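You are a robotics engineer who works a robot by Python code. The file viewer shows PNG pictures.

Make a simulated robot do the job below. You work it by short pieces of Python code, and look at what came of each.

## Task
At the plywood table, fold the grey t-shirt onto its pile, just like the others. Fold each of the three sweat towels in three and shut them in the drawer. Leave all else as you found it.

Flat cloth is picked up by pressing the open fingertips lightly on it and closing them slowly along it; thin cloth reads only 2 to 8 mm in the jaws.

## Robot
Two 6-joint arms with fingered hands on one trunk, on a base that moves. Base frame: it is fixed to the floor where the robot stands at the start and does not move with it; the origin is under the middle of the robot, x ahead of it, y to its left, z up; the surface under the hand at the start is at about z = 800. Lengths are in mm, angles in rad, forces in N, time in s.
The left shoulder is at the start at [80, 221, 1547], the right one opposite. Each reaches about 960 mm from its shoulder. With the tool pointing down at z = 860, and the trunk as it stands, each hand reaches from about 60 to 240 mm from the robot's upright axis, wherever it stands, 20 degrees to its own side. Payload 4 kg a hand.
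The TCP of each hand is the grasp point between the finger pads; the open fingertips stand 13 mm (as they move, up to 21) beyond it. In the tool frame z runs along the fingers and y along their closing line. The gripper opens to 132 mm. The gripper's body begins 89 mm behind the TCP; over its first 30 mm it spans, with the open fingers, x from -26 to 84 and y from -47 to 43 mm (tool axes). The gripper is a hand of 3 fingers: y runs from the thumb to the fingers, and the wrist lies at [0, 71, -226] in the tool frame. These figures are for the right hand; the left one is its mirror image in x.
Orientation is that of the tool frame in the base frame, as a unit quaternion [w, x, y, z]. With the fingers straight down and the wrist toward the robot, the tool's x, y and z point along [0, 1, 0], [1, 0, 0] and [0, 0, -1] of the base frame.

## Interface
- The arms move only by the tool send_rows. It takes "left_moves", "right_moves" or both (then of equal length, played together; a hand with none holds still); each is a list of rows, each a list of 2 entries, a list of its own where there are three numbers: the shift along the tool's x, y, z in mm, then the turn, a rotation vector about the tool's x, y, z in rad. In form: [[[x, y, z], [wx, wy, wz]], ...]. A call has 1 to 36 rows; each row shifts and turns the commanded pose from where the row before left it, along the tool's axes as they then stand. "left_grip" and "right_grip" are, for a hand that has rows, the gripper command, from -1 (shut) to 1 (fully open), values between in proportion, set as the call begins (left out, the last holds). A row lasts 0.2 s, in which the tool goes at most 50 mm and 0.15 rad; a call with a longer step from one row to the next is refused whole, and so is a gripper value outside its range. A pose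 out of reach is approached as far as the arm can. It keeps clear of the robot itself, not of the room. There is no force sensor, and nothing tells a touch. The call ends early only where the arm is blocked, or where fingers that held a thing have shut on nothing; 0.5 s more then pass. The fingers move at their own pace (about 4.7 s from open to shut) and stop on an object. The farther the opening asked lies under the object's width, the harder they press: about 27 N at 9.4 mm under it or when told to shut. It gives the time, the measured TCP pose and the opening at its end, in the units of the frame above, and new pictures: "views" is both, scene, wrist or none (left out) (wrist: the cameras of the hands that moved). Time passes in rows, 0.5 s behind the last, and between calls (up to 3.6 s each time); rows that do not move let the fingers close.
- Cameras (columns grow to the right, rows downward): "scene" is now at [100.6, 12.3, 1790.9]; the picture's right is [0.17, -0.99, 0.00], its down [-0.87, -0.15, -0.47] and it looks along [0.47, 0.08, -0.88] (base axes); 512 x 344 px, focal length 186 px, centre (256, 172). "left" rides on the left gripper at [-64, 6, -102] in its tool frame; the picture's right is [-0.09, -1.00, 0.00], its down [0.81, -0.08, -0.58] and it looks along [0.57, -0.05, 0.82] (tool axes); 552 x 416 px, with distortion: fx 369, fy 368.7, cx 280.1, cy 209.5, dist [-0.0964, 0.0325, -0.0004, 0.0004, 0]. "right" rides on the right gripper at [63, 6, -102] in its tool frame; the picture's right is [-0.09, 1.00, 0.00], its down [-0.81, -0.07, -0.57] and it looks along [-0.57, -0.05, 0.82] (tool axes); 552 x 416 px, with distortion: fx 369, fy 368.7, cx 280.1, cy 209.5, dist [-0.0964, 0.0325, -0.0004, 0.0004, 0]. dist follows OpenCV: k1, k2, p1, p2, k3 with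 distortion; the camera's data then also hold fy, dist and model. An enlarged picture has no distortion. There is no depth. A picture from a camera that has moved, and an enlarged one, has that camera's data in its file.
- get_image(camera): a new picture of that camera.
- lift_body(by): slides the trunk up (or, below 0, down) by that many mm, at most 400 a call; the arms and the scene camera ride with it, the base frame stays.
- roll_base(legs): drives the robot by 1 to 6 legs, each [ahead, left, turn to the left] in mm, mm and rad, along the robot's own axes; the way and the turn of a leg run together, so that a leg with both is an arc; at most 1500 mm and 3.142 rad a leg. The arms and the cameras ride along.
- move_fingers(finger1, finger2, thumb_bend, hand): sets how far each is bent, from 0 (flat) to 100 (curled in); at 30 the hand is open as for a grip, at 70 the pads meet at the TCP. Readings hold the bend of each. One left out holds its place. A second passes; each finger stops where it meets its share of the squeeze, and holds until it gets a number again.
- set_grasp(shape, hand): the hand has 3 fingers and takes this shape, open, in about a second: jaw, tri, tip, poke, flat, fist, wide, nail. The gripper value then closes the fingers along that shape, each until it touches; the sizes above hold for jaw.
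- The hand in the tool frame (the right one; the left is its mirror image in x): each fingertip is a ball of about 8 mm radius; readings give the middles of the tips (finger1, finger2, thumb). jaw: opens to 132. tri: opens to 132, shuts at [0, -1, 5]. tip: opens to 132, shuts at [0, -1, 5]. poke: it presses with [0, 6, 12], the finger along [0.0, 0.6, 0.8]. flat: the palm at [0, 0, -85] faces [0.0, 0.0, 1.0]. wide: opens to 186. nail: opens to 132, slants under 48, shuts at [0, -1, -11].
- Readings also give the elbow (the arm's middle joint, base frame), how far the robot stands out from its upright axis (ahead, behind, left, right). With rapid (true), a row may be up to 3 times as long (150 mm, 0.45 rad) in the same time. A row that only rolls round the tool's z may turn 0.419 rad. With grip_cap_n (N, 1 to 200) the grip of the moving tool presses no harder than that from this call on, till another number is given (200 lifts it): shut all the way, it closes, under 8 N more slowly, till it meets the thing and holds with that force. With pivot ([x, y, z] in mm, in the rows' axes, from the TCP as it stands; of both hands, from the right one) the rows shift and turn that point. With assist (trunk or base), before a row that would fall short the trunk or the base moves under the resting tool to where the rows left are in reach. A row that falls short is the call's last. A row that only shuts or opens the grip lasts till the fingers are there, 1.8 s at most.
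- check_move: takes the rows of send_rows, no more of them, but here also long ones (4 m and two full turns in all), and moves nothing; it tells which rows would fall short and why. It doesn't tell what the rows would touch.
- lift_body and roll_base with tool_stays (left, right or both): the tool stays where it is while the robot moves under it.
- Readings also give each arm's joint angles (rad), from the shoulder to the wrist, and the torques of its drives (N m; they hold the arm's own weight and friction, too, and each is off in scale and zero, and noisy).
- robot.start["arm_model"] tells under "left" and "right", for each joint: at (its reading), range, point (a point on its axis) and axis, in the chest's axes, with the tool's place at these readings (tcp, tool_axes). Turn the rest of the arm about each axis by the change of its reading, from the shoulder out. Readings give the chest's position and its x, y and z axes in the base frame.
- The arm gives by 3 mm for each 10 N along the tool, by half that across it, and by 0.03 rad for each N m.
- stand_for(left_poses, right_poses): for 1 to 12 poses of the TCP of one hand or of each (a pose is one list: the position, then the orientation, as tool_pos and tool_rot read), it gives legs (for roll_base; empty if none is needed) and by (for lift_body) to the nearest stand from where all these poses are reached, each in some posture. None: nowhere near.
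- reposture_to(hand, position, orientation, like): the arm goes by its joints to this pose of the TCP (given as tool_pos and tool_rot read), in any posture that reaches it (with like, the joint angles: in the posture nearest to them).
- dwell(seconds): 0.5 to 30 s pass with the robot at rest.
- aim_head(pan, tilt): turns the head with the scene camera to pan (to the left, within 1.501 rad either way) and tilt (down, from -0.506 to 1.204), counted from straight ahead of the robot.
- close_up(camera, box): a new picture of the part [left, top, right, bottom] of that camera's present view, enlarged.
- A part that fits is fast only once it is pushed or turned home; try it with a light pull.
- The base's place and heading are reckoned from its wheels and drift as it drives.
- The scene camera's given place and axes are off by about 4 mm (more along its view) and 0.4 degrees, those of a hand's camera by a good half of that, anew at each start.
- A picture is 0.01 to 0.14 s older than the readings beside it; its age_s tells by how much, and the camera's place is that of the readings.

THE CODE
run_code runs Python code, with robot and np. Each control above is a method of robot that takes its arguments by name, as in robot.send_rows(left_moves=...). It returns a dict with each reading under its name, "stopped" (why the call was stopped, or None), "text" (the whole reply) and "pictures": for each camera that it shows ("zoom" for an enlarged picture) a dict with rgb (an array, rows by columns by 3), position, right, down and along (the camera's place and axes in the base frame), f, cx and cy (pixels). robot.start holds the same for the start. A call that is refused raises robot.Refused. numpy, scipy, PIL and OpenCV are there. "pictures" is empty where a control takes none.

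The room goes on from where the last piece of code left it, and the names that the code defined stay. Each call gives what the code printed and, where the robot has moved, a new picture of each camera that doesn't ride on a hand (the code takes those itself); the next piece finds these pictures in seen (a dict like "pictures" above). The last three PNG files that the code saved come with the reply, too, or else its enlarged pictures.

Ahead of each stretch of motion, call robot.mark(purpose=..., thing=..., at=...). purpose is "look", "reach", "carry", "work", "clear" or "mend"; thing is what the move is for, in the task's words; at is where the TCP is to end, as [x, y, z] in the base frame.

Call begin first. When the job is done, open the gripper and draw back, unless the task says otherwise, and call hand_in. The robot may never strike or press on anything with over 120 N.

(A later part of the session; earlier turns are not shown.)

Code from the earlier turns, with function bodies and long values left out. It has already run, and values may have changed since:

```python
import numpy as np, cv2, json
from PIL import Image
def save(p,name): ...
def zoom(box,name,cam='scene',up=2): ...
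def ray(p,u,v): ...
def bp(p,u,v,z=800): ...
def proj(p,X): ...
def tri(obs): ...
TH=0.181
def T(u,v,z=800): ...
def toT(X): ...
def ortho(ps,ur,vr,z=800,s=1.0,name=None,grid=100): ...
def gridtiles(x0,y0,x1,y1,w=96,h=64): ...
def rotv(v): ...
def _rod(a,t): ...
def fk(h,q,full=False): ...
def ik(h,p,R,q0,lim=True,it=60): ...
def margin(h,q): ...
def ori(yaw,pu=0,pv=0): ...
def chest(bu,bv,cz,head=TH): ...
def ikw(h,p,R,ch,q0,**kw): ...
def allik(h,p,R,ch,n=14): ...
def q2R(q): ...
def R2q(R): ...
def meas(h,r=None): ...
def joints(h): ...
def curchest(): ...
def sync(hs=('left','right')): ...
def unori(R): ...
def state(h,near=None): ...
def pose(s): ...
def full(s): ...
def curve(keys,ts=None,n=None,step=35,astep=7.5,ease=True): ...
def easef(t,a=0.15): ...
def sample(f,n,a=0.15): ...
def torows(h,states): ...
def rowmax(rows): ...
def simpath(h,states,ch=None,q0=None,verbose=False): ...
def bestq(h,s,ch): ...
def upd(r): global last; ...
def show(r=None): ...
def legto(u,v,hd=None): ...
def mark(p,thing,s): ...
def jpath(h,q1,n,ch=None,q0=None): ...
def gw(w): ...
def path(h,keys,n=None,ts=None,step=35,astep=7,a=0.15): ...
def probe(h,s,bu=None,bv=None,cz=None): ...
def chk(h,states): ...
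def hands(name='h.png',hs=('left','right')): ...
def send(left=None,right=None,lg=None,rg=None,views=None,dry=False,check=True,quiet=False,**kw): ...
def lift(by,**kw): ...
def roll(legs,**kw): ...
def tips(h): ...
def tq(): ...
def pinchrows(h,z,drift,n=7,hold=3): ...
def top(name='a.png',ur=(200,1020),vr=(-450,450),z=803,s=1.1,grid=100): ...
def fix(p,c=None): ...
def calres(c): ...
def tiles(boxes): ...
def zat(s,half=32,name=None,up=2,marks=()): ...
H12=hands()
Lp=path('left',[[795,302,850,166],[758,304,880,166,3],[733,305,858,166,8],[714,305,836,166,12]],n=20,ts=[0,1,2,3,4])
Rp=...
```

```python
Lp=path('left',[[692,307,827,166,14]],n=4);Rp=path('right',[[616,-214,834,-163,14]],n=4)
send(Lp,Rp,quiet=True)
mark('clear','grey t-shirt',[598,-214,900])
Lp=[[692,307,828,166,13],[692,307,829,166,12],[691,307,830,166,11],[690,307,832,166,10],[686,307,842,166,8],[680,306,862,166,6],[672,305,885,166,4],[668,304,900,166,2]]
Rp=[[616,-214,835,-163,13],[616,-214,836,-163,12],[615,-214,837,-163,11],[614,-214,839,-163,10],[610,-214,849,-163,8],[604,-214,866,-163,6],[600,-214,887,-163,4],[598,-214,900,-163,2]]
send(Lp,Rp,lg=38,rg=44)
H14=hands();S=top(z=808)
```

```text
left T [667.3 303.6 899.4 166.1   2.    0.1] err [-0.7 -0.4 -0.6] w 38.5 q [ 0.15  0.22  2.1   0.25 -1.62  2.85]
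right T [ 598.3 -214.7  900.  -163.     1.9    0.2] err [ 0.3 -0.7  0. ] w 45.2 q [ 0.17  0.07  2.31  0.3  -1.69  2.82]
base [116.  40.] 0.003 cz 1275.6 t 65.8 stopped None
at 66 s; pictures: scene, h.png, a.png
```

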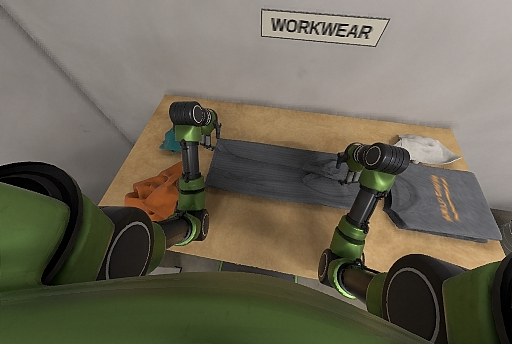

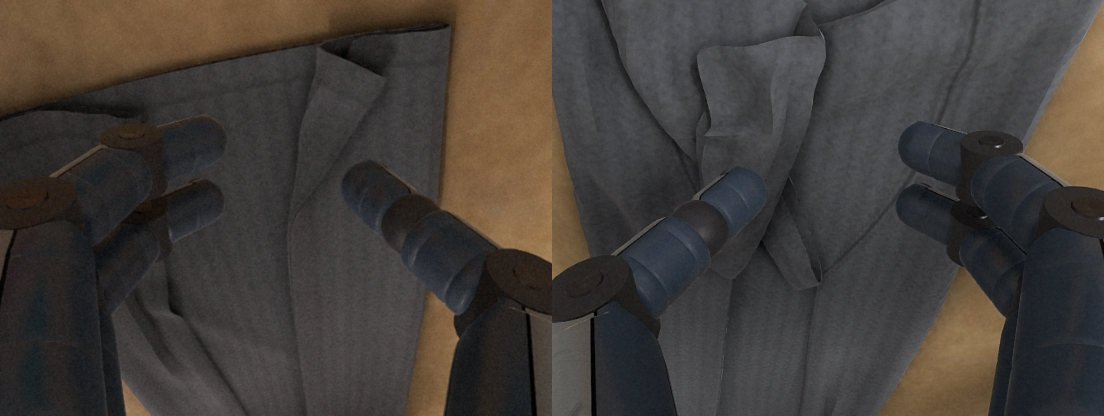

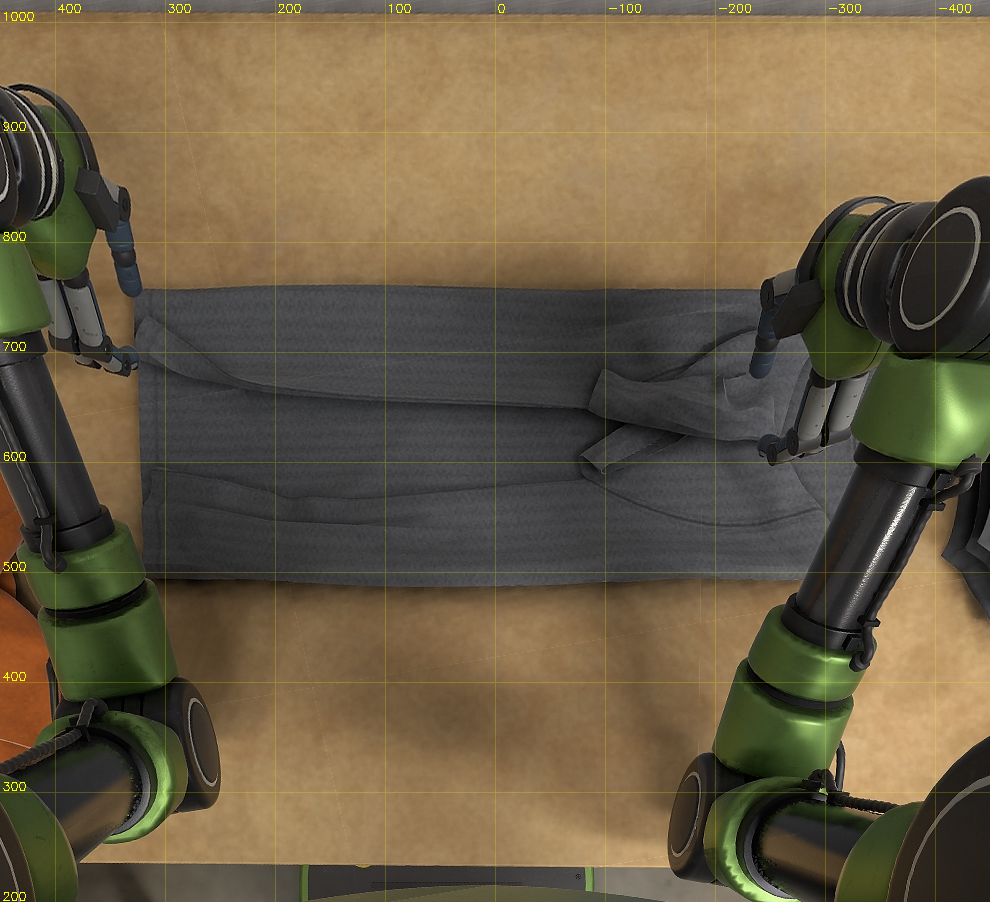

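```python
def segd(a,b,c,d):
    t=np.linspace(0,1,9)[:,None];A=a+(b-a)*t;B=c+(d-c)*t
    return np.linalg.norm(A[:,None]-B[None],axis=-1).min()
def caps(h,q):
    p,R,P,A=fk(h,q,True);cam=p+R@np.array([-64 if h=='left' else 63,6,-102])
    return [(P[1],P[2],60),(P[2],P[4],48),(P[4],P[4],68),(P[4],p+R@np.array([0,0,-115]),48),(cam,cam,28),(p+R@np.array([0,-45,-60]),p+R@np.array([0,45,-60]),25)]
def clear(ql,qr): return min(segd(a,b,c,d)-r-s for a,b,r in caps('left',ql) for c,d,s in caps('right',qr))
def ev(sl,sr,bu,bv,cz,hd=0,ql=None,qr=None):
    ch=chest(bu,bv,cz,TH+np.radians(hd))
    ql,el=ikw('left',*pose(full(sl)),ch,joints('left') if ql is None else ql);qr,er=ikw('right',*pose(full(sr)),ch,joints('right') if qr is None else qr)
    if el>2e-3 or er>2e-3: return ('L' if el>2e-3 else '')+('R' if er>2e-3 else '')+'x'
    return f"{min(margin('left',ql).min(),margin('right',qr).min()):.2f}/{clear(ql,qr):.0f}"
for hd in (0,-20):
  for cz in (1380,1450):
    for z,pu in ((818,0),(1100,10)):
        print(hd,cz,z,[ (rv,ev([735,rv,z,150,pu],[515,rv,z,-150,pu],110,0,cz,hd)) for rv in (-360,-300,-240,-180,-120,-60,0,60,120)])
```

```text
0 1380 818 [(-360, 'Lx'), (-300, 'Lx'), (-240, 'Lx'), (-180, 'Lx'), (-120, 'Lx'), (-60, 'LRx'), (0, 'Rx'), (60, 'Rx'), (120, 'Rx')]
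0 1380 1100 [(-360, 'LRx'), (-300, 'LRx'), (-240, 'LRx'), (-180, 'LRx'), (-120, 'LRx'), (-60, 'LRx'), (0, 'Rx'), (60, 'Rx'), (120, 'Rx')]
0 1450 818 [(-360, 'Lx'), (-300, 'Lx'), (-240, 'Lx'), (-180, 'Lx'), (-120, 'Lx'), (-60, 'LRx'), (0, 'Rx'), (60, 'Rx'), (120, 'Rx')]
0 1450 1100 [(-360, 'Lx'), (-300, 'Lx'), (-240, 'LRx'), (-180, 'LRx'), (-120, 'LRx'), (-60, 'LRx'), (0, 'Rx'), (60, 'Rx'), (120, 'Rx')]
-20 1380 818 [(-360, 'Lx'), (-300, 'Lx'), (-240, 'Lx'), (-180, 'Lx'), (-120, 'Lx'), (-60, 'Lx'), (0, 'Rx'), (60, 'Rx'), (120, 'Rx')]
-20 1380 1100 [(-360, 'Lx'), (-300, 'Lx'), (-240, 'Lx'), (-180, 'Lx'), (-120, 'Lx'), (-60, 'LRx'), (0, 'Rx'), (60, 'Rx'), (120, 'Rx')]
-20 1450 818 [(-360, 'Lx'), (-300, 'Lx'), (-240, 'Lx'), (-180, 'Lx'), (-120, 'Lx'), (-60, 'Lx'), (0, 'Rx'), (60, 'Rx'), (120, 'Rx')]
-20 1450 1100 [(-360, 'Lx'), (-300, 'Lx'), (-240, 'Lx'), (-180, 'Lx'), (-120, 'Lx'), (-60, 'LRx'), (0, 'Rx'), (60, 'Rx'), (120, 'Rx')]
at 66 s; pictures: none, as the robot has not moved
```

```python
QL=np.array([0,0.4,1.3,0.65,-1.5,1.7]);QR=np.array([0,0.0,1.8,0.65,-1.5,1.7])
rvs=(-300,-240,-180,-120,-60,0,60,120,180)
print(rvs)
for yl,yr in ((120,-120),(105,-135)):
 for bu,cz in ((110,1400),(110,1480),(60,1430)):
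    for z,pu in ((818,0),(1080,0),(1080,25)):
        print(yl,yr,bu,cz,z,pu,[ev([738,rv,z,yl,pu],[512,rv,z,yr,pu],bu,0,cz,0,QL,QR) for rv in rvs])
```

```text
(-300, -240, -180, -120, -60, 0, 60, 120, 180)
120 -120 110 1400 818 0 ['Lx', 'Lx', '0.45/102', '0.60/101', '0.62/86', '0.45/69', '0.30/48', '0.18/24', '0.07/-1']
120 -120 110 1400 1080 0 ['Rx', 'Rx', 'Rx', 'Rx', '0.03/37', '0.09/17', '0.10/-1', '0.04/-19', 'Rx']
120 -120 110 1400 1080 25 ['Rx', 'Rx', 'Rx', 'Rx', 'Rx', '0.03/4', '0.14/-8', '0.17/-22', '0.11/-36']
120 -120 110 1480 818 0 ['Lx', 'Lx', 'Lx', 'Lx', '0.49/99', '0.56/81', '0.39/62', '0.24/41', '0.12/20']
120 -120 110 1480 1080 0 ['Rx', '0.03/96', '0.13/80', '0.20/63', '0.24/45', '0.26/27', '0.16/5', '0.08/-17', '0.01/-38']
120 -120 110 1480 1080 25 ['0.13/60', '0.07/60', '0.04/56', '0.05/46', '0.09/32', '0.17/18', '0.23/2', '0.13/-19', '0.04/-41']
120 -120 60 1430 818 0 ['Lx', 'Lx', 'Lx', 'Lx', '0.18/99', '0.56/74', '0.42/56', '0.30/34', '0.20/14']
120 -120 60 1430 1080 0 ['LRx', 'Rx', '0.02/77', '0.08/57', '0.15/40', '0.21/22', '0.18/1', '0.12/-19', '0.06/-39']
120 -120 60 1430 1080 25 ['0.15/60', '0.09/60', '0.06/51', '0.07/38', '0.11/25', '0.18/12', '0.29/-4', '0.23/-23', '0.15/-41']
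105 -135 110 1400 818 0 ['Lx', 'Lx', 'Lx', '0.52/111', '0.31/93', '0.12/71', 'Rx', 'Rx', 'Rx']
105 -135 110 1400 1080 0 ['Rx', 'Rx', 'Rx', '0.04/63', '0.08/46', 'Rx', 'Rx', 'Rx', 'Rx']
105 -135 110 1400 1080 25 ['Rx', 'Rx', 'Rx', 'Rx', 'Rx', '0.03/16', 'Rx', 'Rx', 'Rx']
105 -135 110 1480 818 0 ['Lx', 'Lx', 'Lx', 'Lx', 'Lx', '0.17/93', 'Rx', 'Rx', 'Rx']
105 -135 110 1480 1080 0 ['0.08/116', '0.16/109', '0.15/91', '0.16/73', '0.15/55', '0.03/33', 'Rx', 'Rx', 'Rx']
105 -135 110 1480 1080 25 ['0.11/81', '0.05/78', '0.02/69', '0.04/57', '0.09/43', '0.03/26', 'Rx', 'Rx', 'Rx']
105 -135 60 1430 818 0 ['Lx', 'Lx', 'Lx', 'Lx', 'Lx', '0.22/89', '0.07/63', 'Rx', 'Rx']
105 -135 60 1430 1080 0 ['Lx', '0.05/112', '0.11/88', '0.16/68', '0.15/49', '0.06/28', 'Rx', 'Rx', 'Rx']
105 -135 60 1430 1080 25 ['0.12/81', '0.06/74', '0.03/62', '0.05/49', '0.10/37', '0.16/19', '0.04/2', 'Rx', 'Rx']
at 66 s; pictures: none, as the robot has not moved
```

```python
mark('reach','grey t-shirt',[512,-310,820])
lift(125)
roll([legto(112,-165)])
S=top(ur=(400,900),vr=(-850,100),z=808,s=1.5,grid=50)
H=hands()
```

```text
left T [ 667.6  304.  1024.2  166.1    2.1   -0. ] err [0. 0. 0.] w 38.5 q [ 0.15  0.22  2.09  0.25 -1.62  2.85]
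right T [ 598.2 -214.6 1023.5 -163.     1.9    0.1] err [0. 0. 0.] w 45.2 q [ 0.17  0.07  2.3   0.3  -1.69  2.81]
base [116.  40.] 0.003 cz 1400.3 t 67.7 stopped None
left T [ 665.    97.2 1024.7  166.     1.9    0.2] err [0. 0. 0.] w 38.5 q [ 0.15  0.23  2.1   0.25 -1.62  2.85]
right T [ 594.2 -420.8 1023.9 -163.3    1.9    0.3] err [0. 0. 0.] w 45.2 q [ 0.17  0.07  2.31  0.3  -1.69  2.82]
base [ 114. -163.] -0.003 cz 1400.1 t 69.9 stopped None
at 70 s; pictures: scene, a.png, h.png
```

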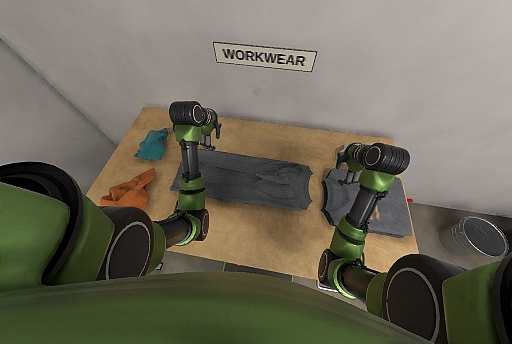

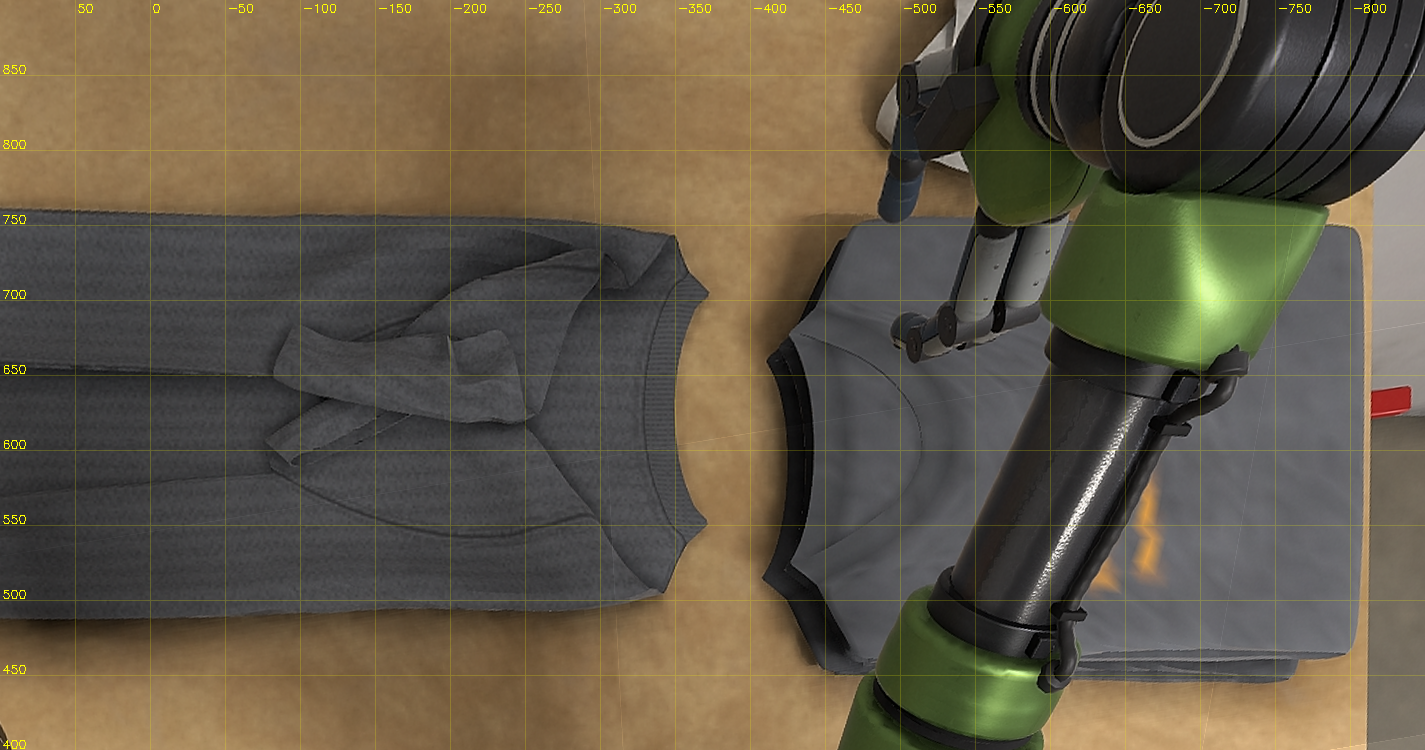

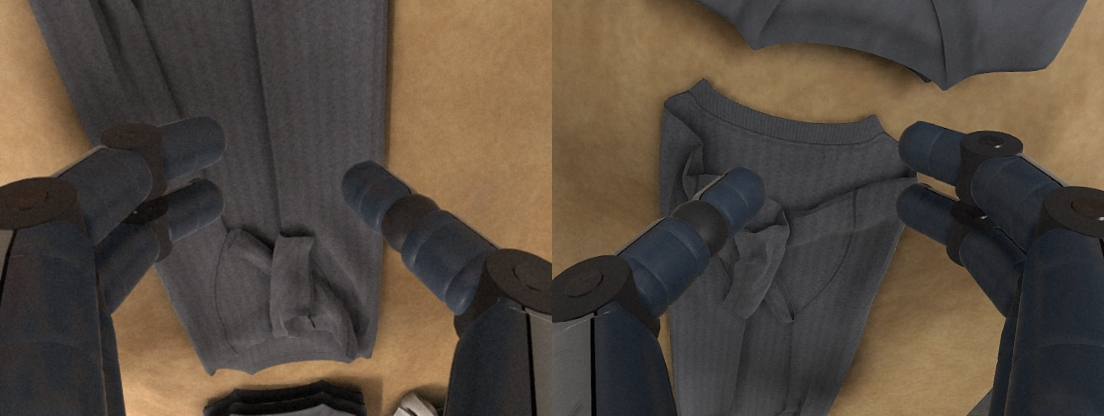

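```python
Lp=path('left',[[700,-170,975,135,0,0],[720,-310,900,117,0,4],[720,-319,845,115,0,6]],n=20,ts=[0,10,16,20])
Rp=path('right',[[555,-355,985,-135,0,0],[532,-316,905,-117,0,2],[531,-313,845,-115,0,3.5]],n=20,ts=[0,10,16,20])
send(Lp,Rp,dry=True);send(Lp,Rp,lg=38,rg=38)
def hands(name='h.png',hs=('left','right'),zc=None,marks=None):
    P={h:robot.get_image(camera=h)['pictures'][h] for h in hs};ims=[]
    for h in hs:
        im=P[h]['rgb'].copy()
        if zc is not None:
            for t in tips(h):
                q=proj(P[h],T(t[0],t[1],zc));cv2.circle(im,(int(q[0]),int(q[1])),3,(255,0,0),-1)
        ims.append(im)
    Image.fromarray(np.hstack(ims)).save(name);return P
H=hands(zc=806)
```

```text
left 20 rows max [37.93  0.08] {'q': array([-0.59,  0.66,  0.87,  0.32, -1.  ,  2.48]), 'margin': array([1.28, 1.39, 0.49, 2.54, 0.39, 0.14]), 'err': np.float64(0.0003), 'elbow': 1045, 'dq': np.float64(0.14)}
right 20 rows max [20.37  0.08] {'q': array([ 0.01, -0.19,  1.99,  0.69, -1.48,  2.05]), 'margin': array([1.7 , 0.97, 0.26, 2.18, 0.28, 0.19]), 'err': np.float64(0.0001), 'elbow': 1023, 'dq': np.float64(0.07)}
every row is in reach
left T [ 720.8 -318.9  845.4  115.2    0.1    5.8] err [0.8 0.1 0.4] w 38.5 q [-0.59  0.65  0.9   0.31 -1.01  2.5 ]
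right T [ 530.8 -312.9  844.7 -115.1   -0.3    3.3] err [-0.2  0.1 -0.3] w 37.2 q [ 0.02 -0.2   2.    0.68 -1.49  2.06]
base [ 114. -163.] -0.003 cz 1400.1 t 74.8 stopped None
at 75 s; pictures: scene, h.png
```

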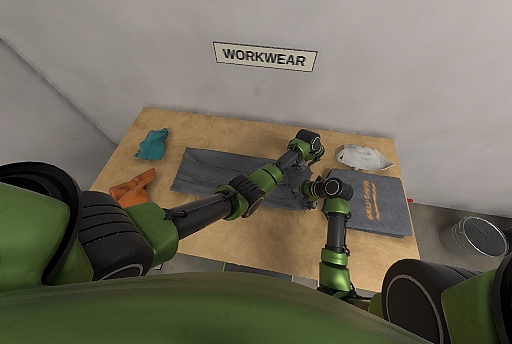

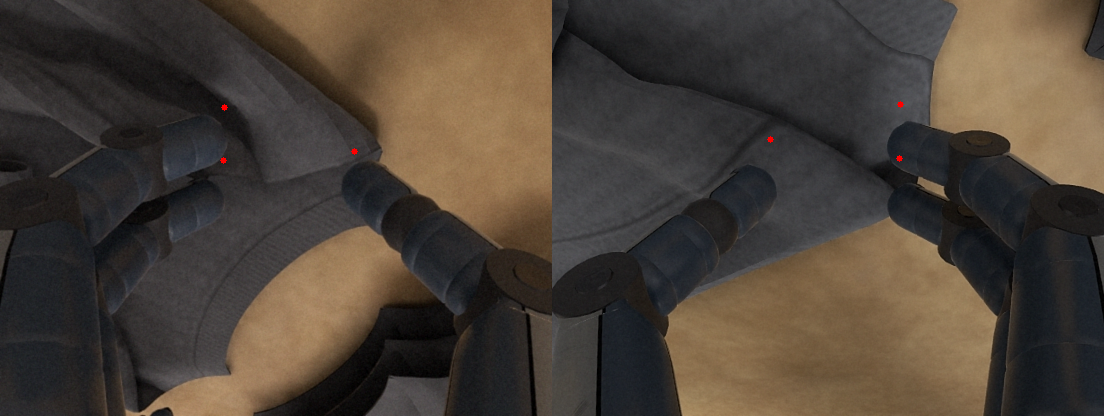

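```python
send(path('left',[[725,-318,817,115,0,6]],n=4),path('right',[[527,-313,816,-115,0,3.5]],n=4));tq()
mark('work','grey t-shirt',[527,280,835])
send(pinchrows('left',816,-8,n=6),pinchrows('right',815,8,n=6),lg=0,rg=0);tq()
H=hands('b.png')
Lp=path('left',[[724,-290,865,115,0,4]],n=5);Rp=path('right',[[527,-285,865,-115,0,2]],n=5)
send(Lp,Rp)
H=hands()
```

```text
left T [ 725.6 -316.9  819.3  115.2    0.1    5.7] err [0.6 1.1 2.3] w 38.6 q [-0.59  0.68  0.76  0.34 -0.91  2.44]
right T [ 526.6 -313.2  817.3 -115.1   -0.1    3.3] err [-0.4 -0.2  1.3] w 37.5 q [ 0.02 -0.21  1.93  0.69 -1.42  2.  ]
base [ 114. -163.] -0.003 cz 1400.2 t 76.2 stopped None
   tq [1.42, 16.46, 1.04, 7.05, 0.29, 0.29, -0.54] [-0.25, 3.16, -1.07, 5.46, 0.36, 0.05, -0.06] 
   tipz [816.75 815.81 812.68] [811.1  812.02 814.87] [59.0, 58.0, 58.0] [59.0, 59.0, 58.0]
left T [ 723.3 -310.2  818.3  115.2    0.2    5.7] err [1.7 0.6 2.3] w 0.0 q [-0.58  0.66  0.8   0.34 -0.93  2.44]
right T [ 530.2 -305.8  816.3 -115.1   -0.1    3.4] err [-0.2 -0.1  1.3] w 0.4 q [-0.01 -0.2   1.92  0.69 -1.41  2.02]
base [ 114. -163.] -0.003 cz 1400.0 t 78.7 stopped None
   tq [0.73, 16.77, 0.8, 7.53, 0.39, 0.3, -0.43] [-0.07, 2.76, -0.51, 5.17, 0.02, 0.12, -0.19] 
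   tipz [813.18 811.37 814.15] [810.69 812.01 812.01] [71.0, 71.0, 70.0] [72.0, 73.0, 66.0]
left T [ 724.7 -288.4  866.3  115.2    0.3    4. ] err [0.7 1.6 1.3] w 0.0 q [-0.54  0.57  1.08  0.35 -1.11  2.47]
right T [ 526.4 -284.5  864.7 -115.2   -0.     2.2] err [-0.6  0.5 -0.3] w 0.0 q [-0.09 -0.2   2.06  0.62 -1.47  2.17]
base [ 114. -163.] -0.003 cz 1400.1 t 80.4 stopped None
at 80 s; pictures: scene, b.png, h.png
```

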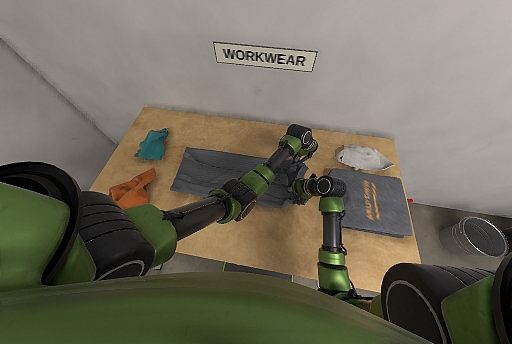

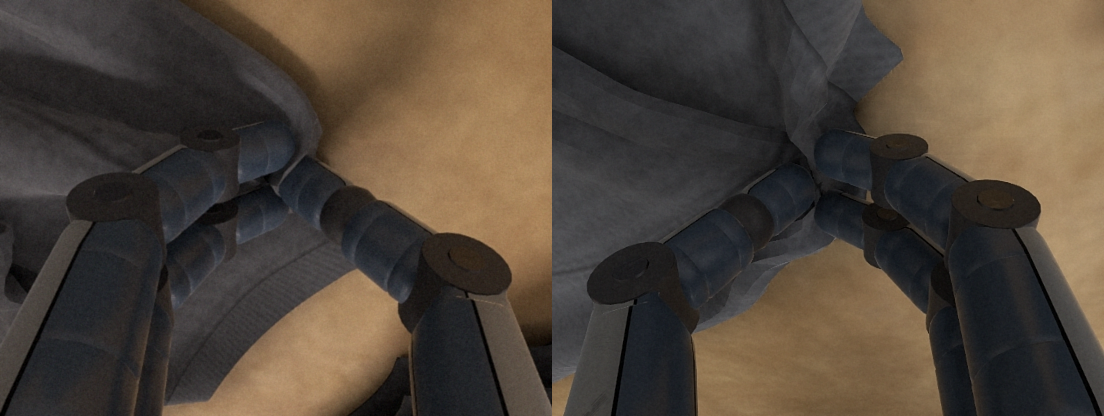

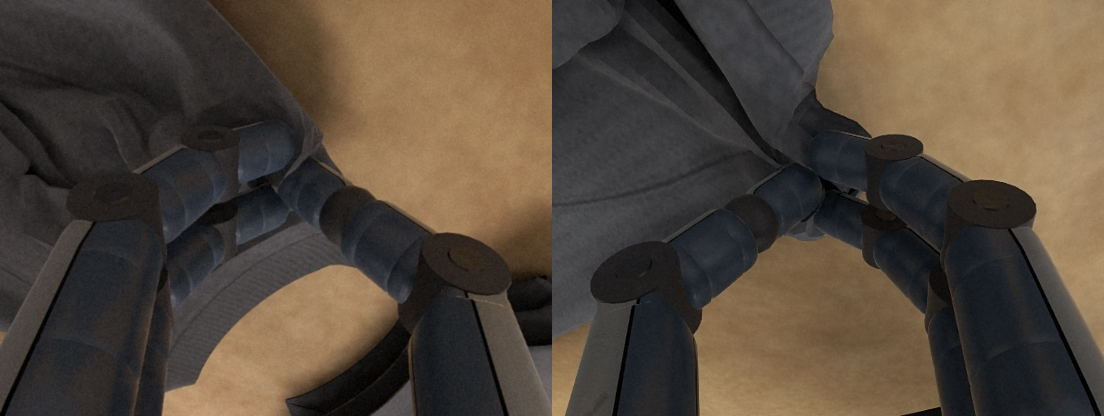

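```python
Lp=path('left',[[728,-255,935,116,0,0],[729,-215,1003,118,0,0]],n=10);Rp=path('right',[[522,-253,935,-116,0,0],[521,-213,1003,-118,0,0]],n=10)
send(Lp,Rp)
H=hands();z=zat([620,-200,900],50,'a.png')
```

```text
left T [ 729.  -213.5 1003.4  118.2    0.2    0.3] err [-0.   1.5  0.4] w 0.0 q [-0.4   0.53  1.55  0.41 -1.51  2.55]
right T [ 521.2 -212.3 1002.3 -117.7    0.     0. ] err [ 0.2  0.7 -0.7] w 0.0 q [-0.36 -0.01  2.33  0.45 -1.74  2.62]
base [ 114. -163.] -0.003 cz 1400.1 t 84.0 stopped None
at 84 s; pictures: scene, h.png, a.png
```

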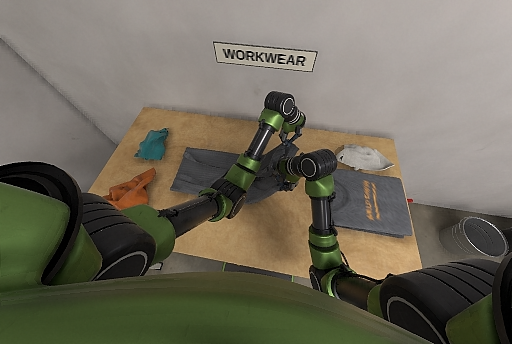

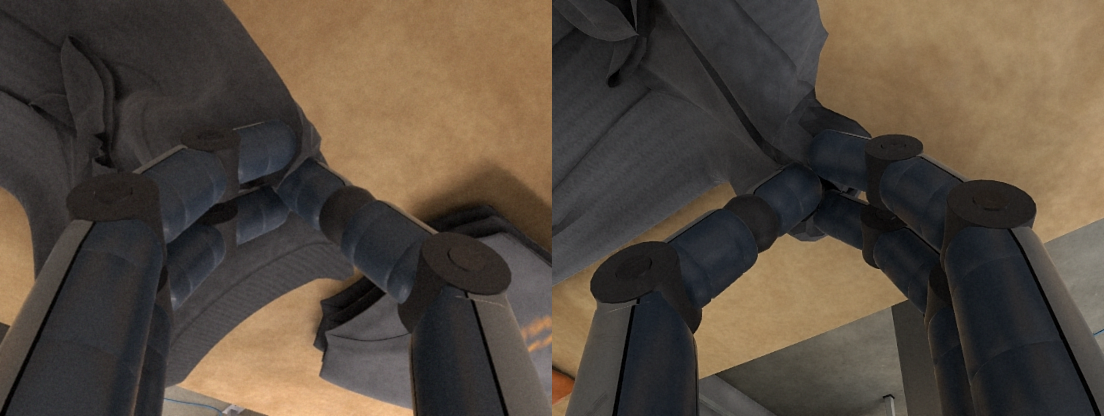

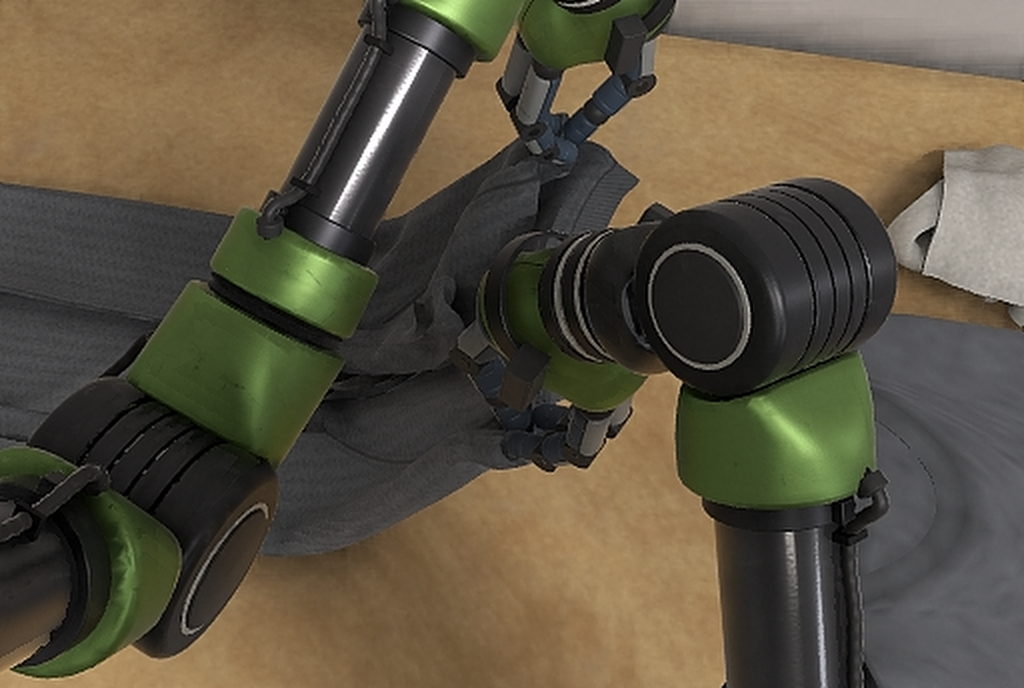

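```python
roll([legto(113,190)])
H=hands();S=top(ur=(400,900),vr=(-400,400),z=808,s=1.4,grid=50)
```

```text
left T [ 730.   139.  1003.4  118.1    0.1   -0.1] err [0. 0. 0.] w 0.0 q [-0.4   0.53  1.55  0.42 -1.5   2.55]
right T [ 521.3  141.2 1002.5 -117.9    0.1   -0. ] err [0. 0. 0.] w 0.0 q [-0.36 -0.01  2.33  0.45 -1.74  2.62]
base [113. 188.] 0.0 cz 1400.1 t 86.8 stopped None
at 87 s; pictures: scene, h.png, a.png
```

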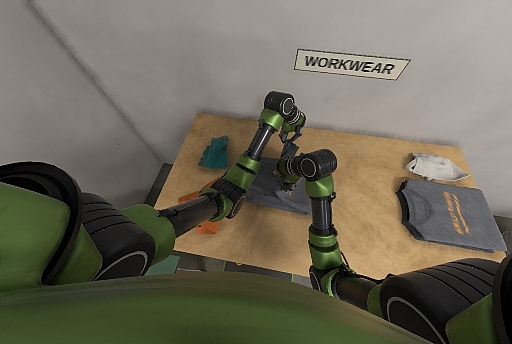

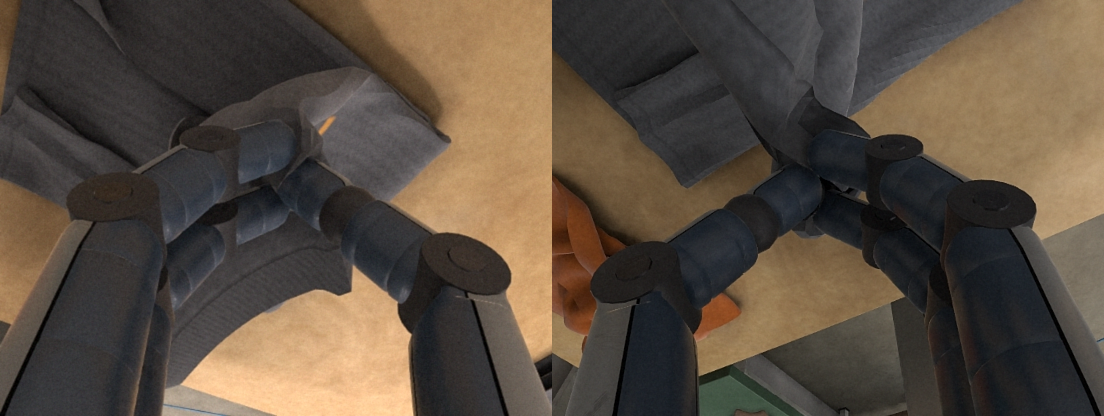

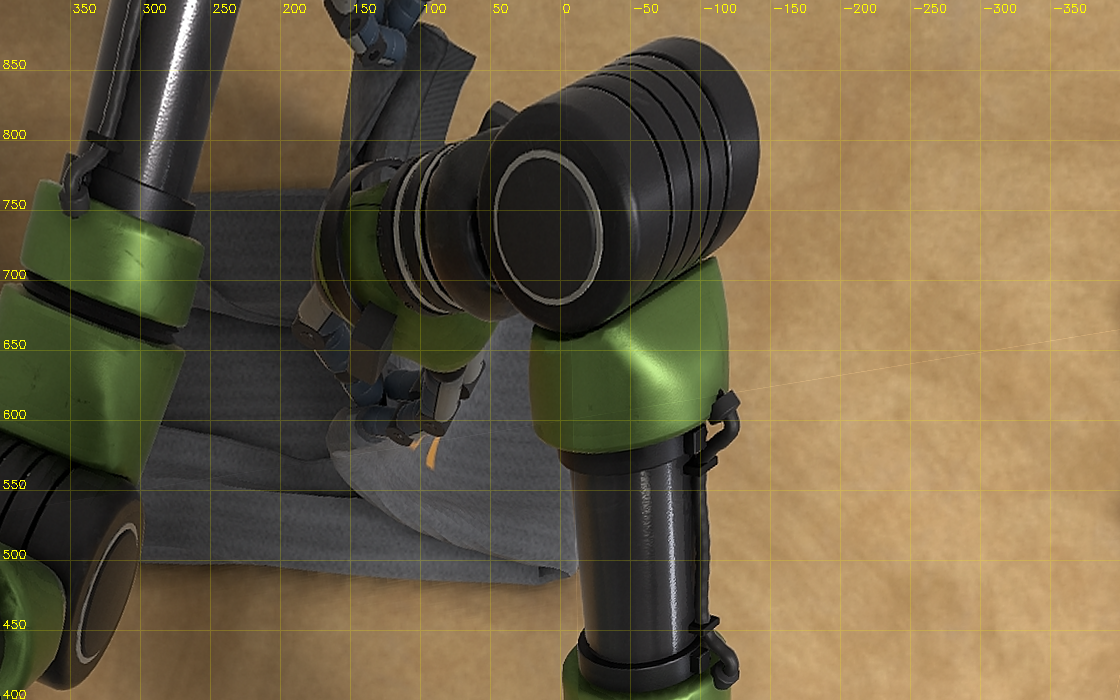

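```python
Lp=path('left',[[733,205,925,116,0,-5],[736,262,845,112,0,-12]],n=12);Rp=path('right',[[523,207,925,-115,0,-5],[524,264,845,-112,0,-12]],n=12)
send(Lp,Rp,dry=True);send(Lp,Rp)
H=hands();S=top(ur=(400,900),vr=(-200,450),z=812,s=1.4,grid=50)
```

```text
left 12 rows max [19.71  0.03] {'q': array([-0.07,  0.38,  1.26,  0.84, -1.32,  1.97]), 'margin': array([1.48, 1.53, 1.04, 2.02, 0.51, 0.46]), 'err': np.float64(0.0), 'elbow': 1066, 'dq': np.float64(0.07)}
right 12 rows max [19.63  0.03] {'q': array([-0.74,  0.09,  1.73,  0.16, -1.34,  2.67]), 'margin': array([1.13, 1.14, 0.26, 2.42, 0.29, 0.33]), 'err': np.float64(0.0002), 'elbow': 1025, 'dq': np.float64(0.07)}
every row is in reach
left T [736.1 261.4 845.5 112.1   0.2 -12.2] err [ 0.1 -0.6  0.5] w 0.0 q [-0.07  0.36  1.29  0.84 -1.32  1.98]
right T [ 524.1  263.7  845.1 -111.8    0.1  -12.1] err [ 0.1 -0.3  0.1] w 0.1 q [-0.74  0.08  1.75  0.15 -1.34  2.67]
base [113. 188.] 0.0 cz 1400.1 t 89.7 stopped None
at 90 s; pictures: scene, h.png, a.png
```

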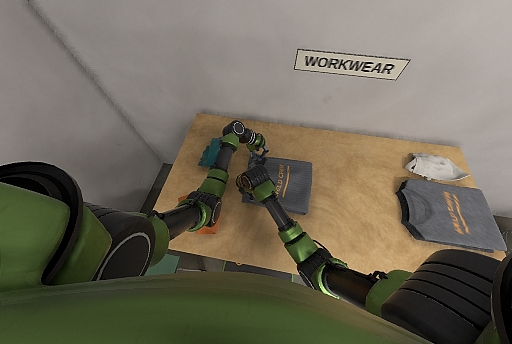

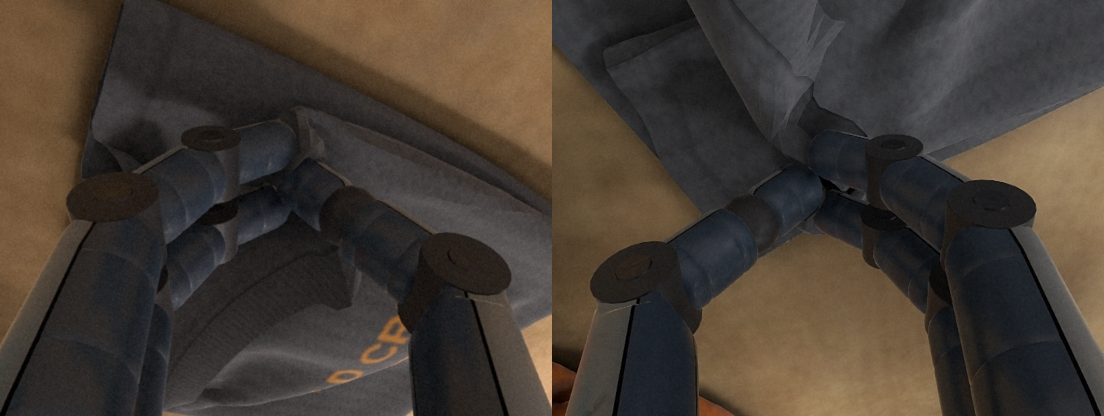

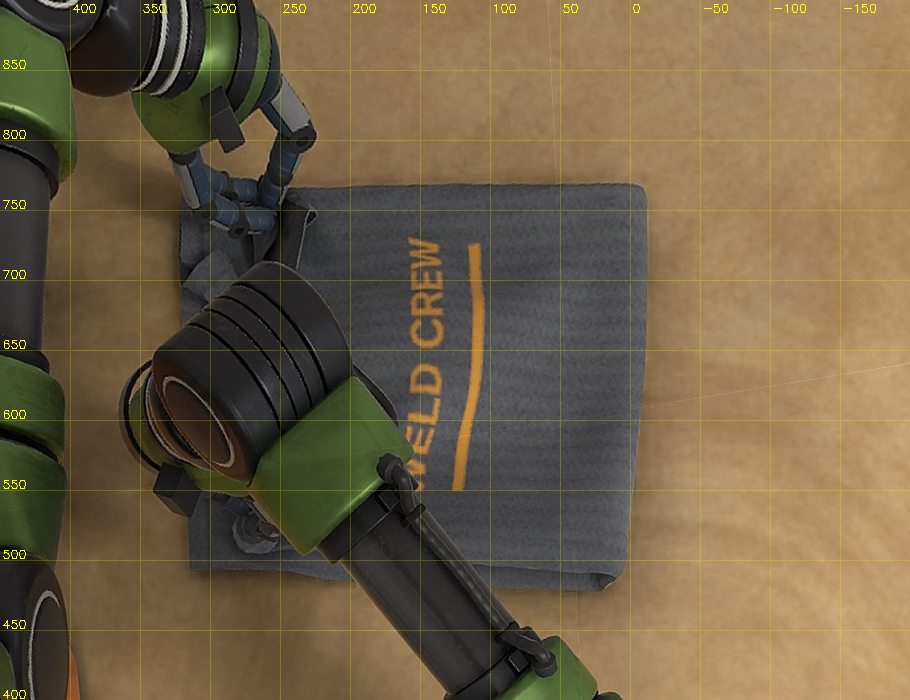

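```python
send(path('left',[[738,272,833,112,0,-12]],n=3),path('right',[[519,265,833,-112,0,-12]],n=3),quiet=True)
mark('clear','grey t-shirt',[500,150,930])
Lp=[[738,273,834,112,0,-11],[738,274,835,112,0,-10],[738,275,836,112,0,-9],[738,277,838,112,0,-8]]+list(sample(curve([[738,277,838,112,0,-8],[738,284,880,112,0,-4],[735,300,930,114,0,0]]),8))
Rp=[[519,266,834,-112,0,-11],[519,267,835,-112,0,-10],[519,268,836,-112,0,-9],[519,270,838,-112,0,-8]]+list(sample(curve([[519,270,838,-112,0,-8],[519,272,880,-112,0,-4],[505,180,930,-114,0,0]]),8))
send(Lp,Rp,lg=38,rg=38)
H=hands();S=top(ur=(400,900),vr=(-200,450),z=815,s=1.6,grid=50)
```

```text
left T [734.9 299.5 930.  113.8   0.2  -0.1] err [-0.1 -0.5  0. ] w 38.6 q [-0.09  0.39  1.55  0.6  -1.55  2.19]
right T [ 505.1  179.2  930.3 -113.8    0.     0. ] err [ 0.1 -0.8  0.3] w 37.8 q [-0.48 -0.1   2.18  0.41 -1.5   2.56]
base [113. 188.] 0.0 cz 1400.1 t 93.7 stopped None
at 94 s; pictures: scene, h.png, a.png
```

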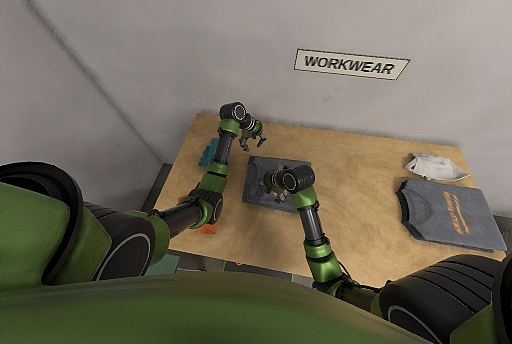

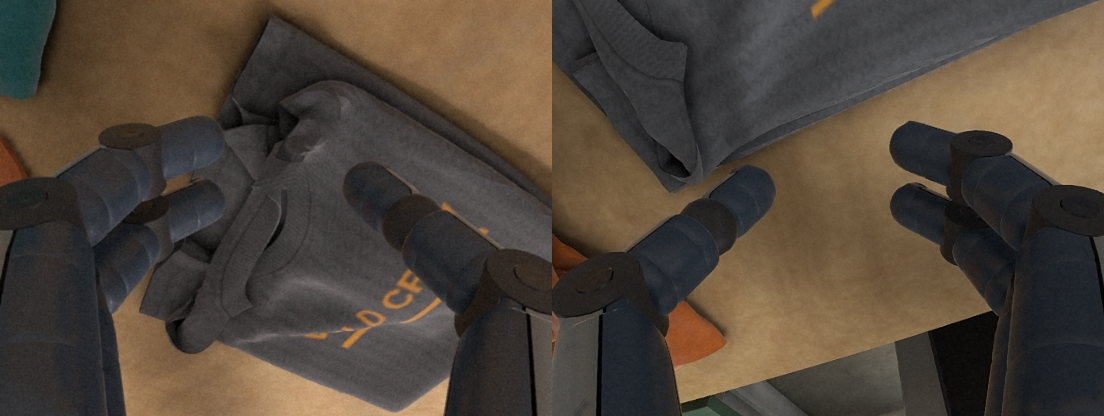

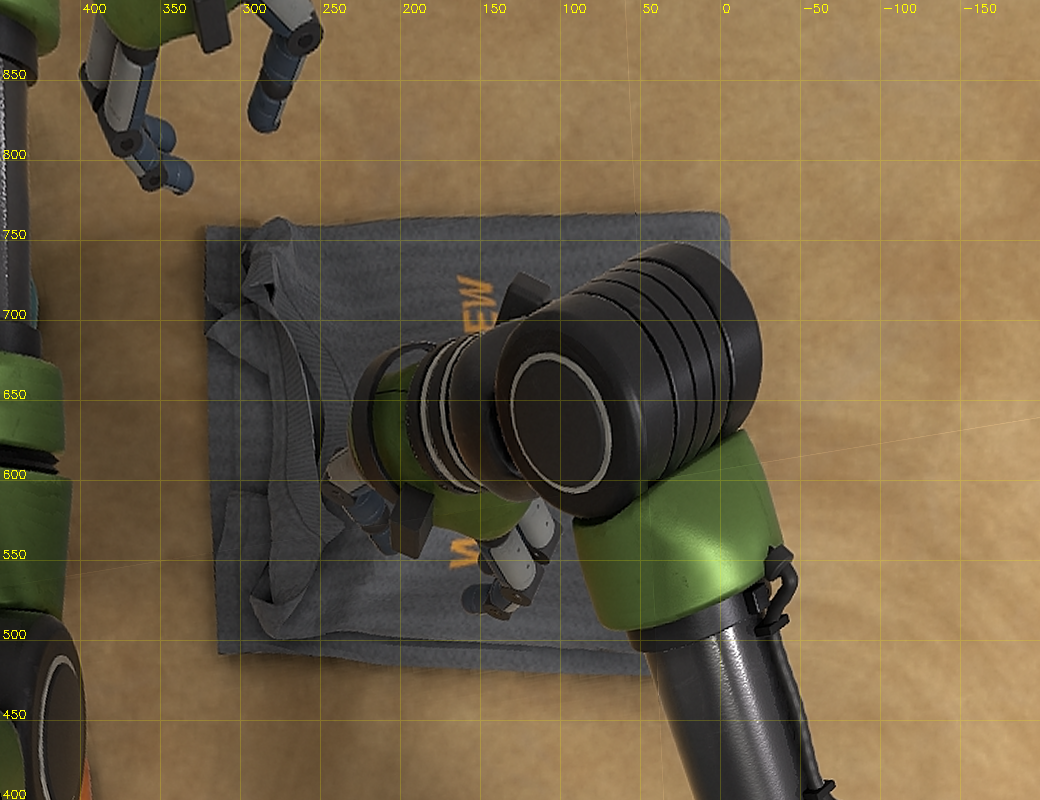

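```python
z=zat([630,270,820],29,'a.png')
zl=robot.close_up(camera='left',box=[130,40,400,380])['pictures']['zoom'];Image.fromarray(zl['rgb']).resize((1104,832),Image.LANCZOS).save('b.png')
zr=robot.close_up(camera='right',box=[0,0,276,208])['pictures']['zoom'];Image.fromarray(zr['rgb']).resize((1104,832),Image.LANCZOS).save('c.png')
```

```text
at 94 s; pictures: a.png, b.png, c.png
```

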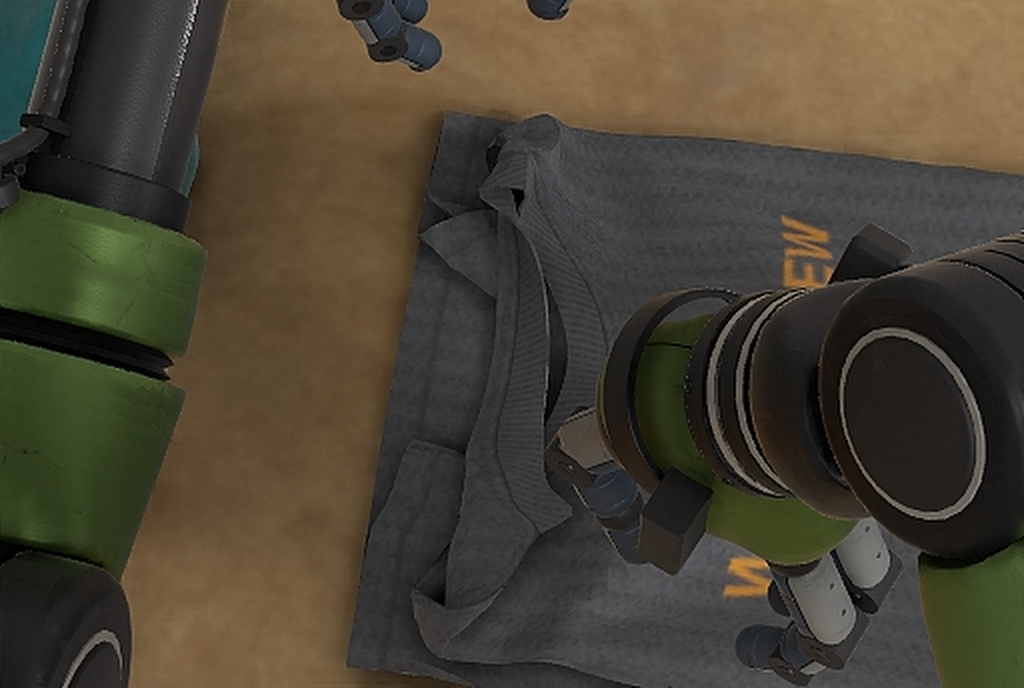

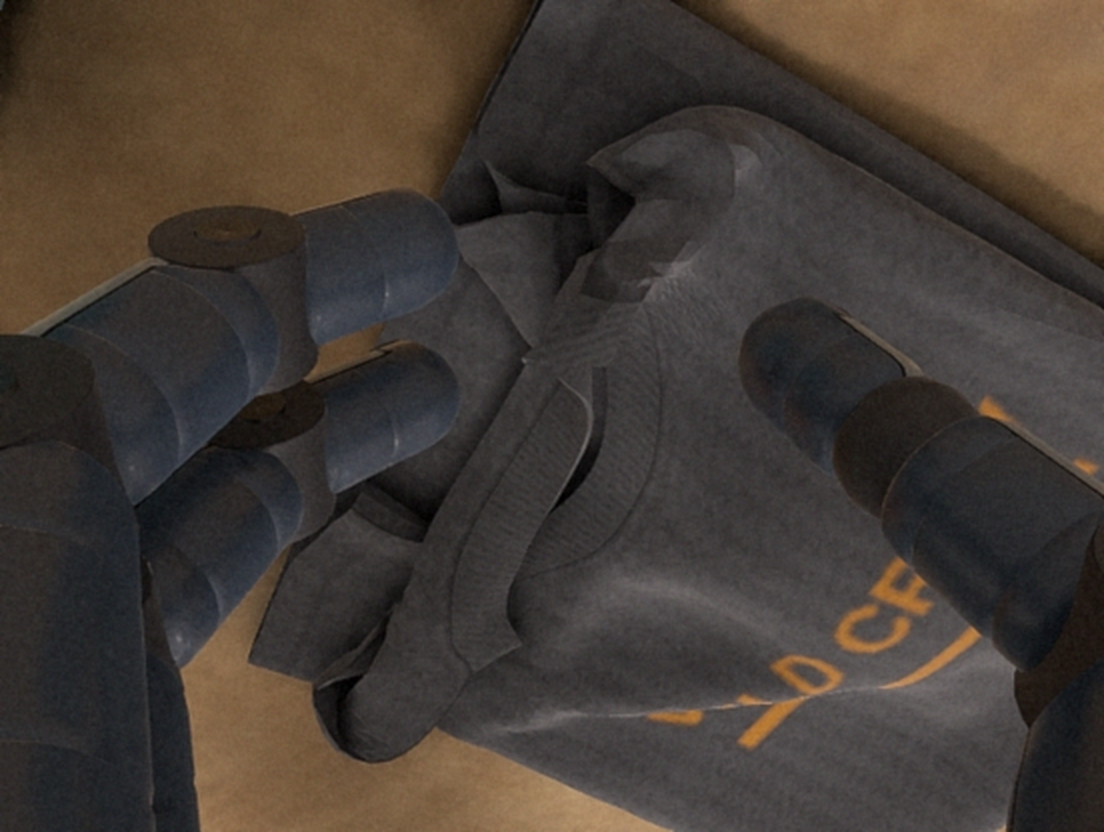

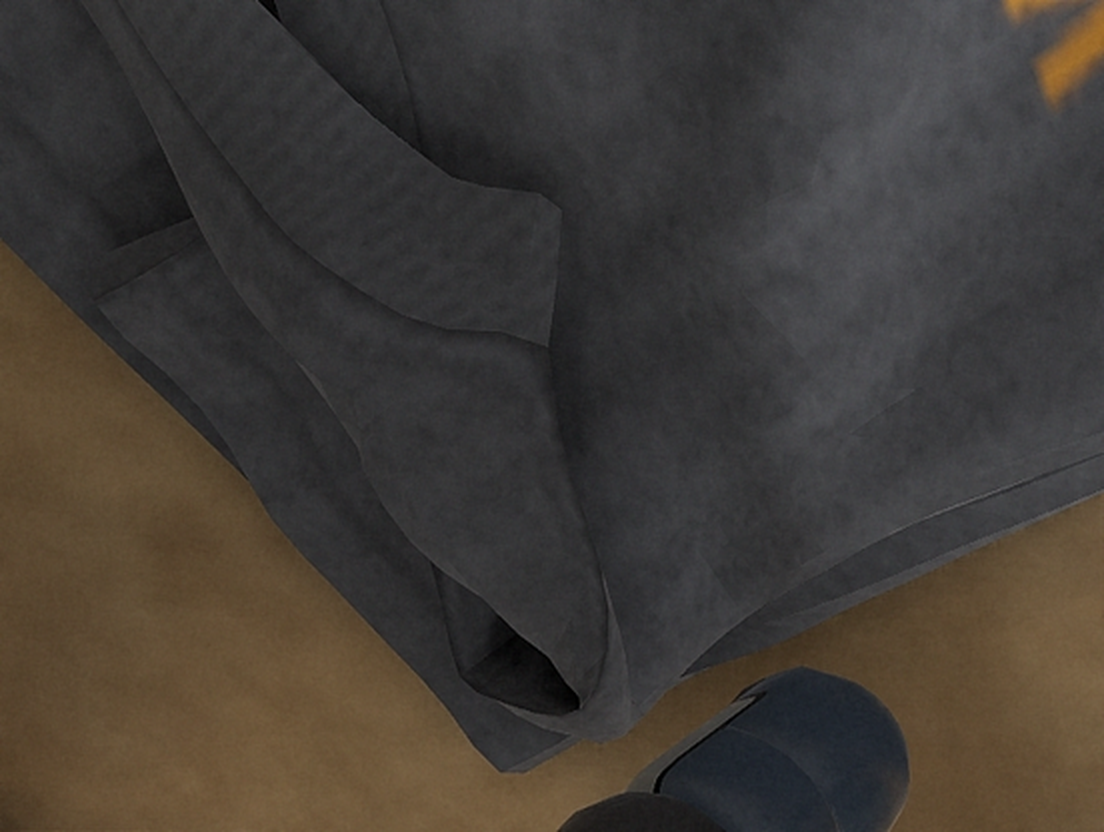

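```python
def o2(p,u,v): return (p,(u+.5)/2-.5,(v+.5)/2-.5)
for nm,obs in dict(ntip=[o2(z,570,515),o2(zl,521,648),o2(zr,560,208)],nseam=[o2(z,540,535),o2(zl,471,672),o2(zr,549,346)],ftip=[o2(z,480,191),o2(zl,524,360)],
   hemN=[o2(z,347,665),o2(zl,250,662),o2(zr,505,771)],nsh=[o2(z,413,592),o2(zl,315,685),o2(zr,460,672)],flapc=[o2(z,410,441),o2(zr,97,298)],W=[o2(z,725,597),o2(zl,739,744)]).items():
    X,e=tri(obs);print(nm,toT(X).round(1),e)
```

```text
ntip [565.  233.9 827. ] [array([1.3, 0.1]), array([-1.7, -0. ]), array([-1.1, -1.7])]
nseam [551.8 245.3 832.7] [array([-0.1,  0.2]), array([-0.2,  0.2]), array([-0.6, -1.1])]
ftip [691.5 292.9 860.3] [array([ 0.4, -0.1]), array([-0.7, -0.1])]
hemN [494.1 314.2 813.6] [array([-0.3, -2.3]), array([-1.2, -0.3]), array([6.3, 0.8])]
nsh [519.6 291.6 834.2] [array([-0.6, -0.6]), array([-1. ,  0.9]), array([ 2.9, -2.7])]
flapc [589.4 305.7 820.2] [array([0.3, 1. ]), array([-3.8, -1.2])]
W [551.3 152.6 826.5] [array([ 21.4, -10. ]), array([-24.6,  -4.4])]
at 94 s; pictures: none, as the robot has not moved
```

```python
Sp=top('a.png',ur=(380,980),vr=(-850,-350),z=850,s=1.6,grid=50)
for hd in (-25,):
  for yl,yr in ((100,-110),(95,-120)):
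    print(hd,yl,yr)
    for bu,cz in ((90,1480),(90,1540),(90,1580)):
        o=[]
        for uf,un,rv,z in [(742,512,-160,820),(742,512,-60,1000),(705,480,0,1220),(705,480,-90,1120),(705,480,-190,1000),(705,480,-290,875)]:
            o.append(ev([uf,rv,z,yl],[un,rv,z,yr],bu,0,cz,hd,QL,QR))
        print(bu,cz,o)
```

```text
-25 100 -110
90 1480 ['0.70/100', '0.45/53', 'LRx', '0.12/40', '0.26/95', '0.40/95']
90 1540 ['Lx', '0.59/70', '0.02/-3', '0.26/55', '0.40/95', 'Lx']
90 1580 ['Lx', '0.69/81', '0.10/2', '0.35/61', '0.49/95', 'Lx']
-25 95 -120
90 1480 ['0.66/107', '0.42/54', 'Lx', '0.18/43', '0.36/99', '0.51/102']
90 1540 ['Lx', '0.55/72', 'Lx', '0.30/57', '0.50/102', 'Lx']
90 1580 ['Lx', '0.64/84', '0.06/6', '0.39/62', '0.60/102', 'Lx']
at 94 s; pictures: a.png
```

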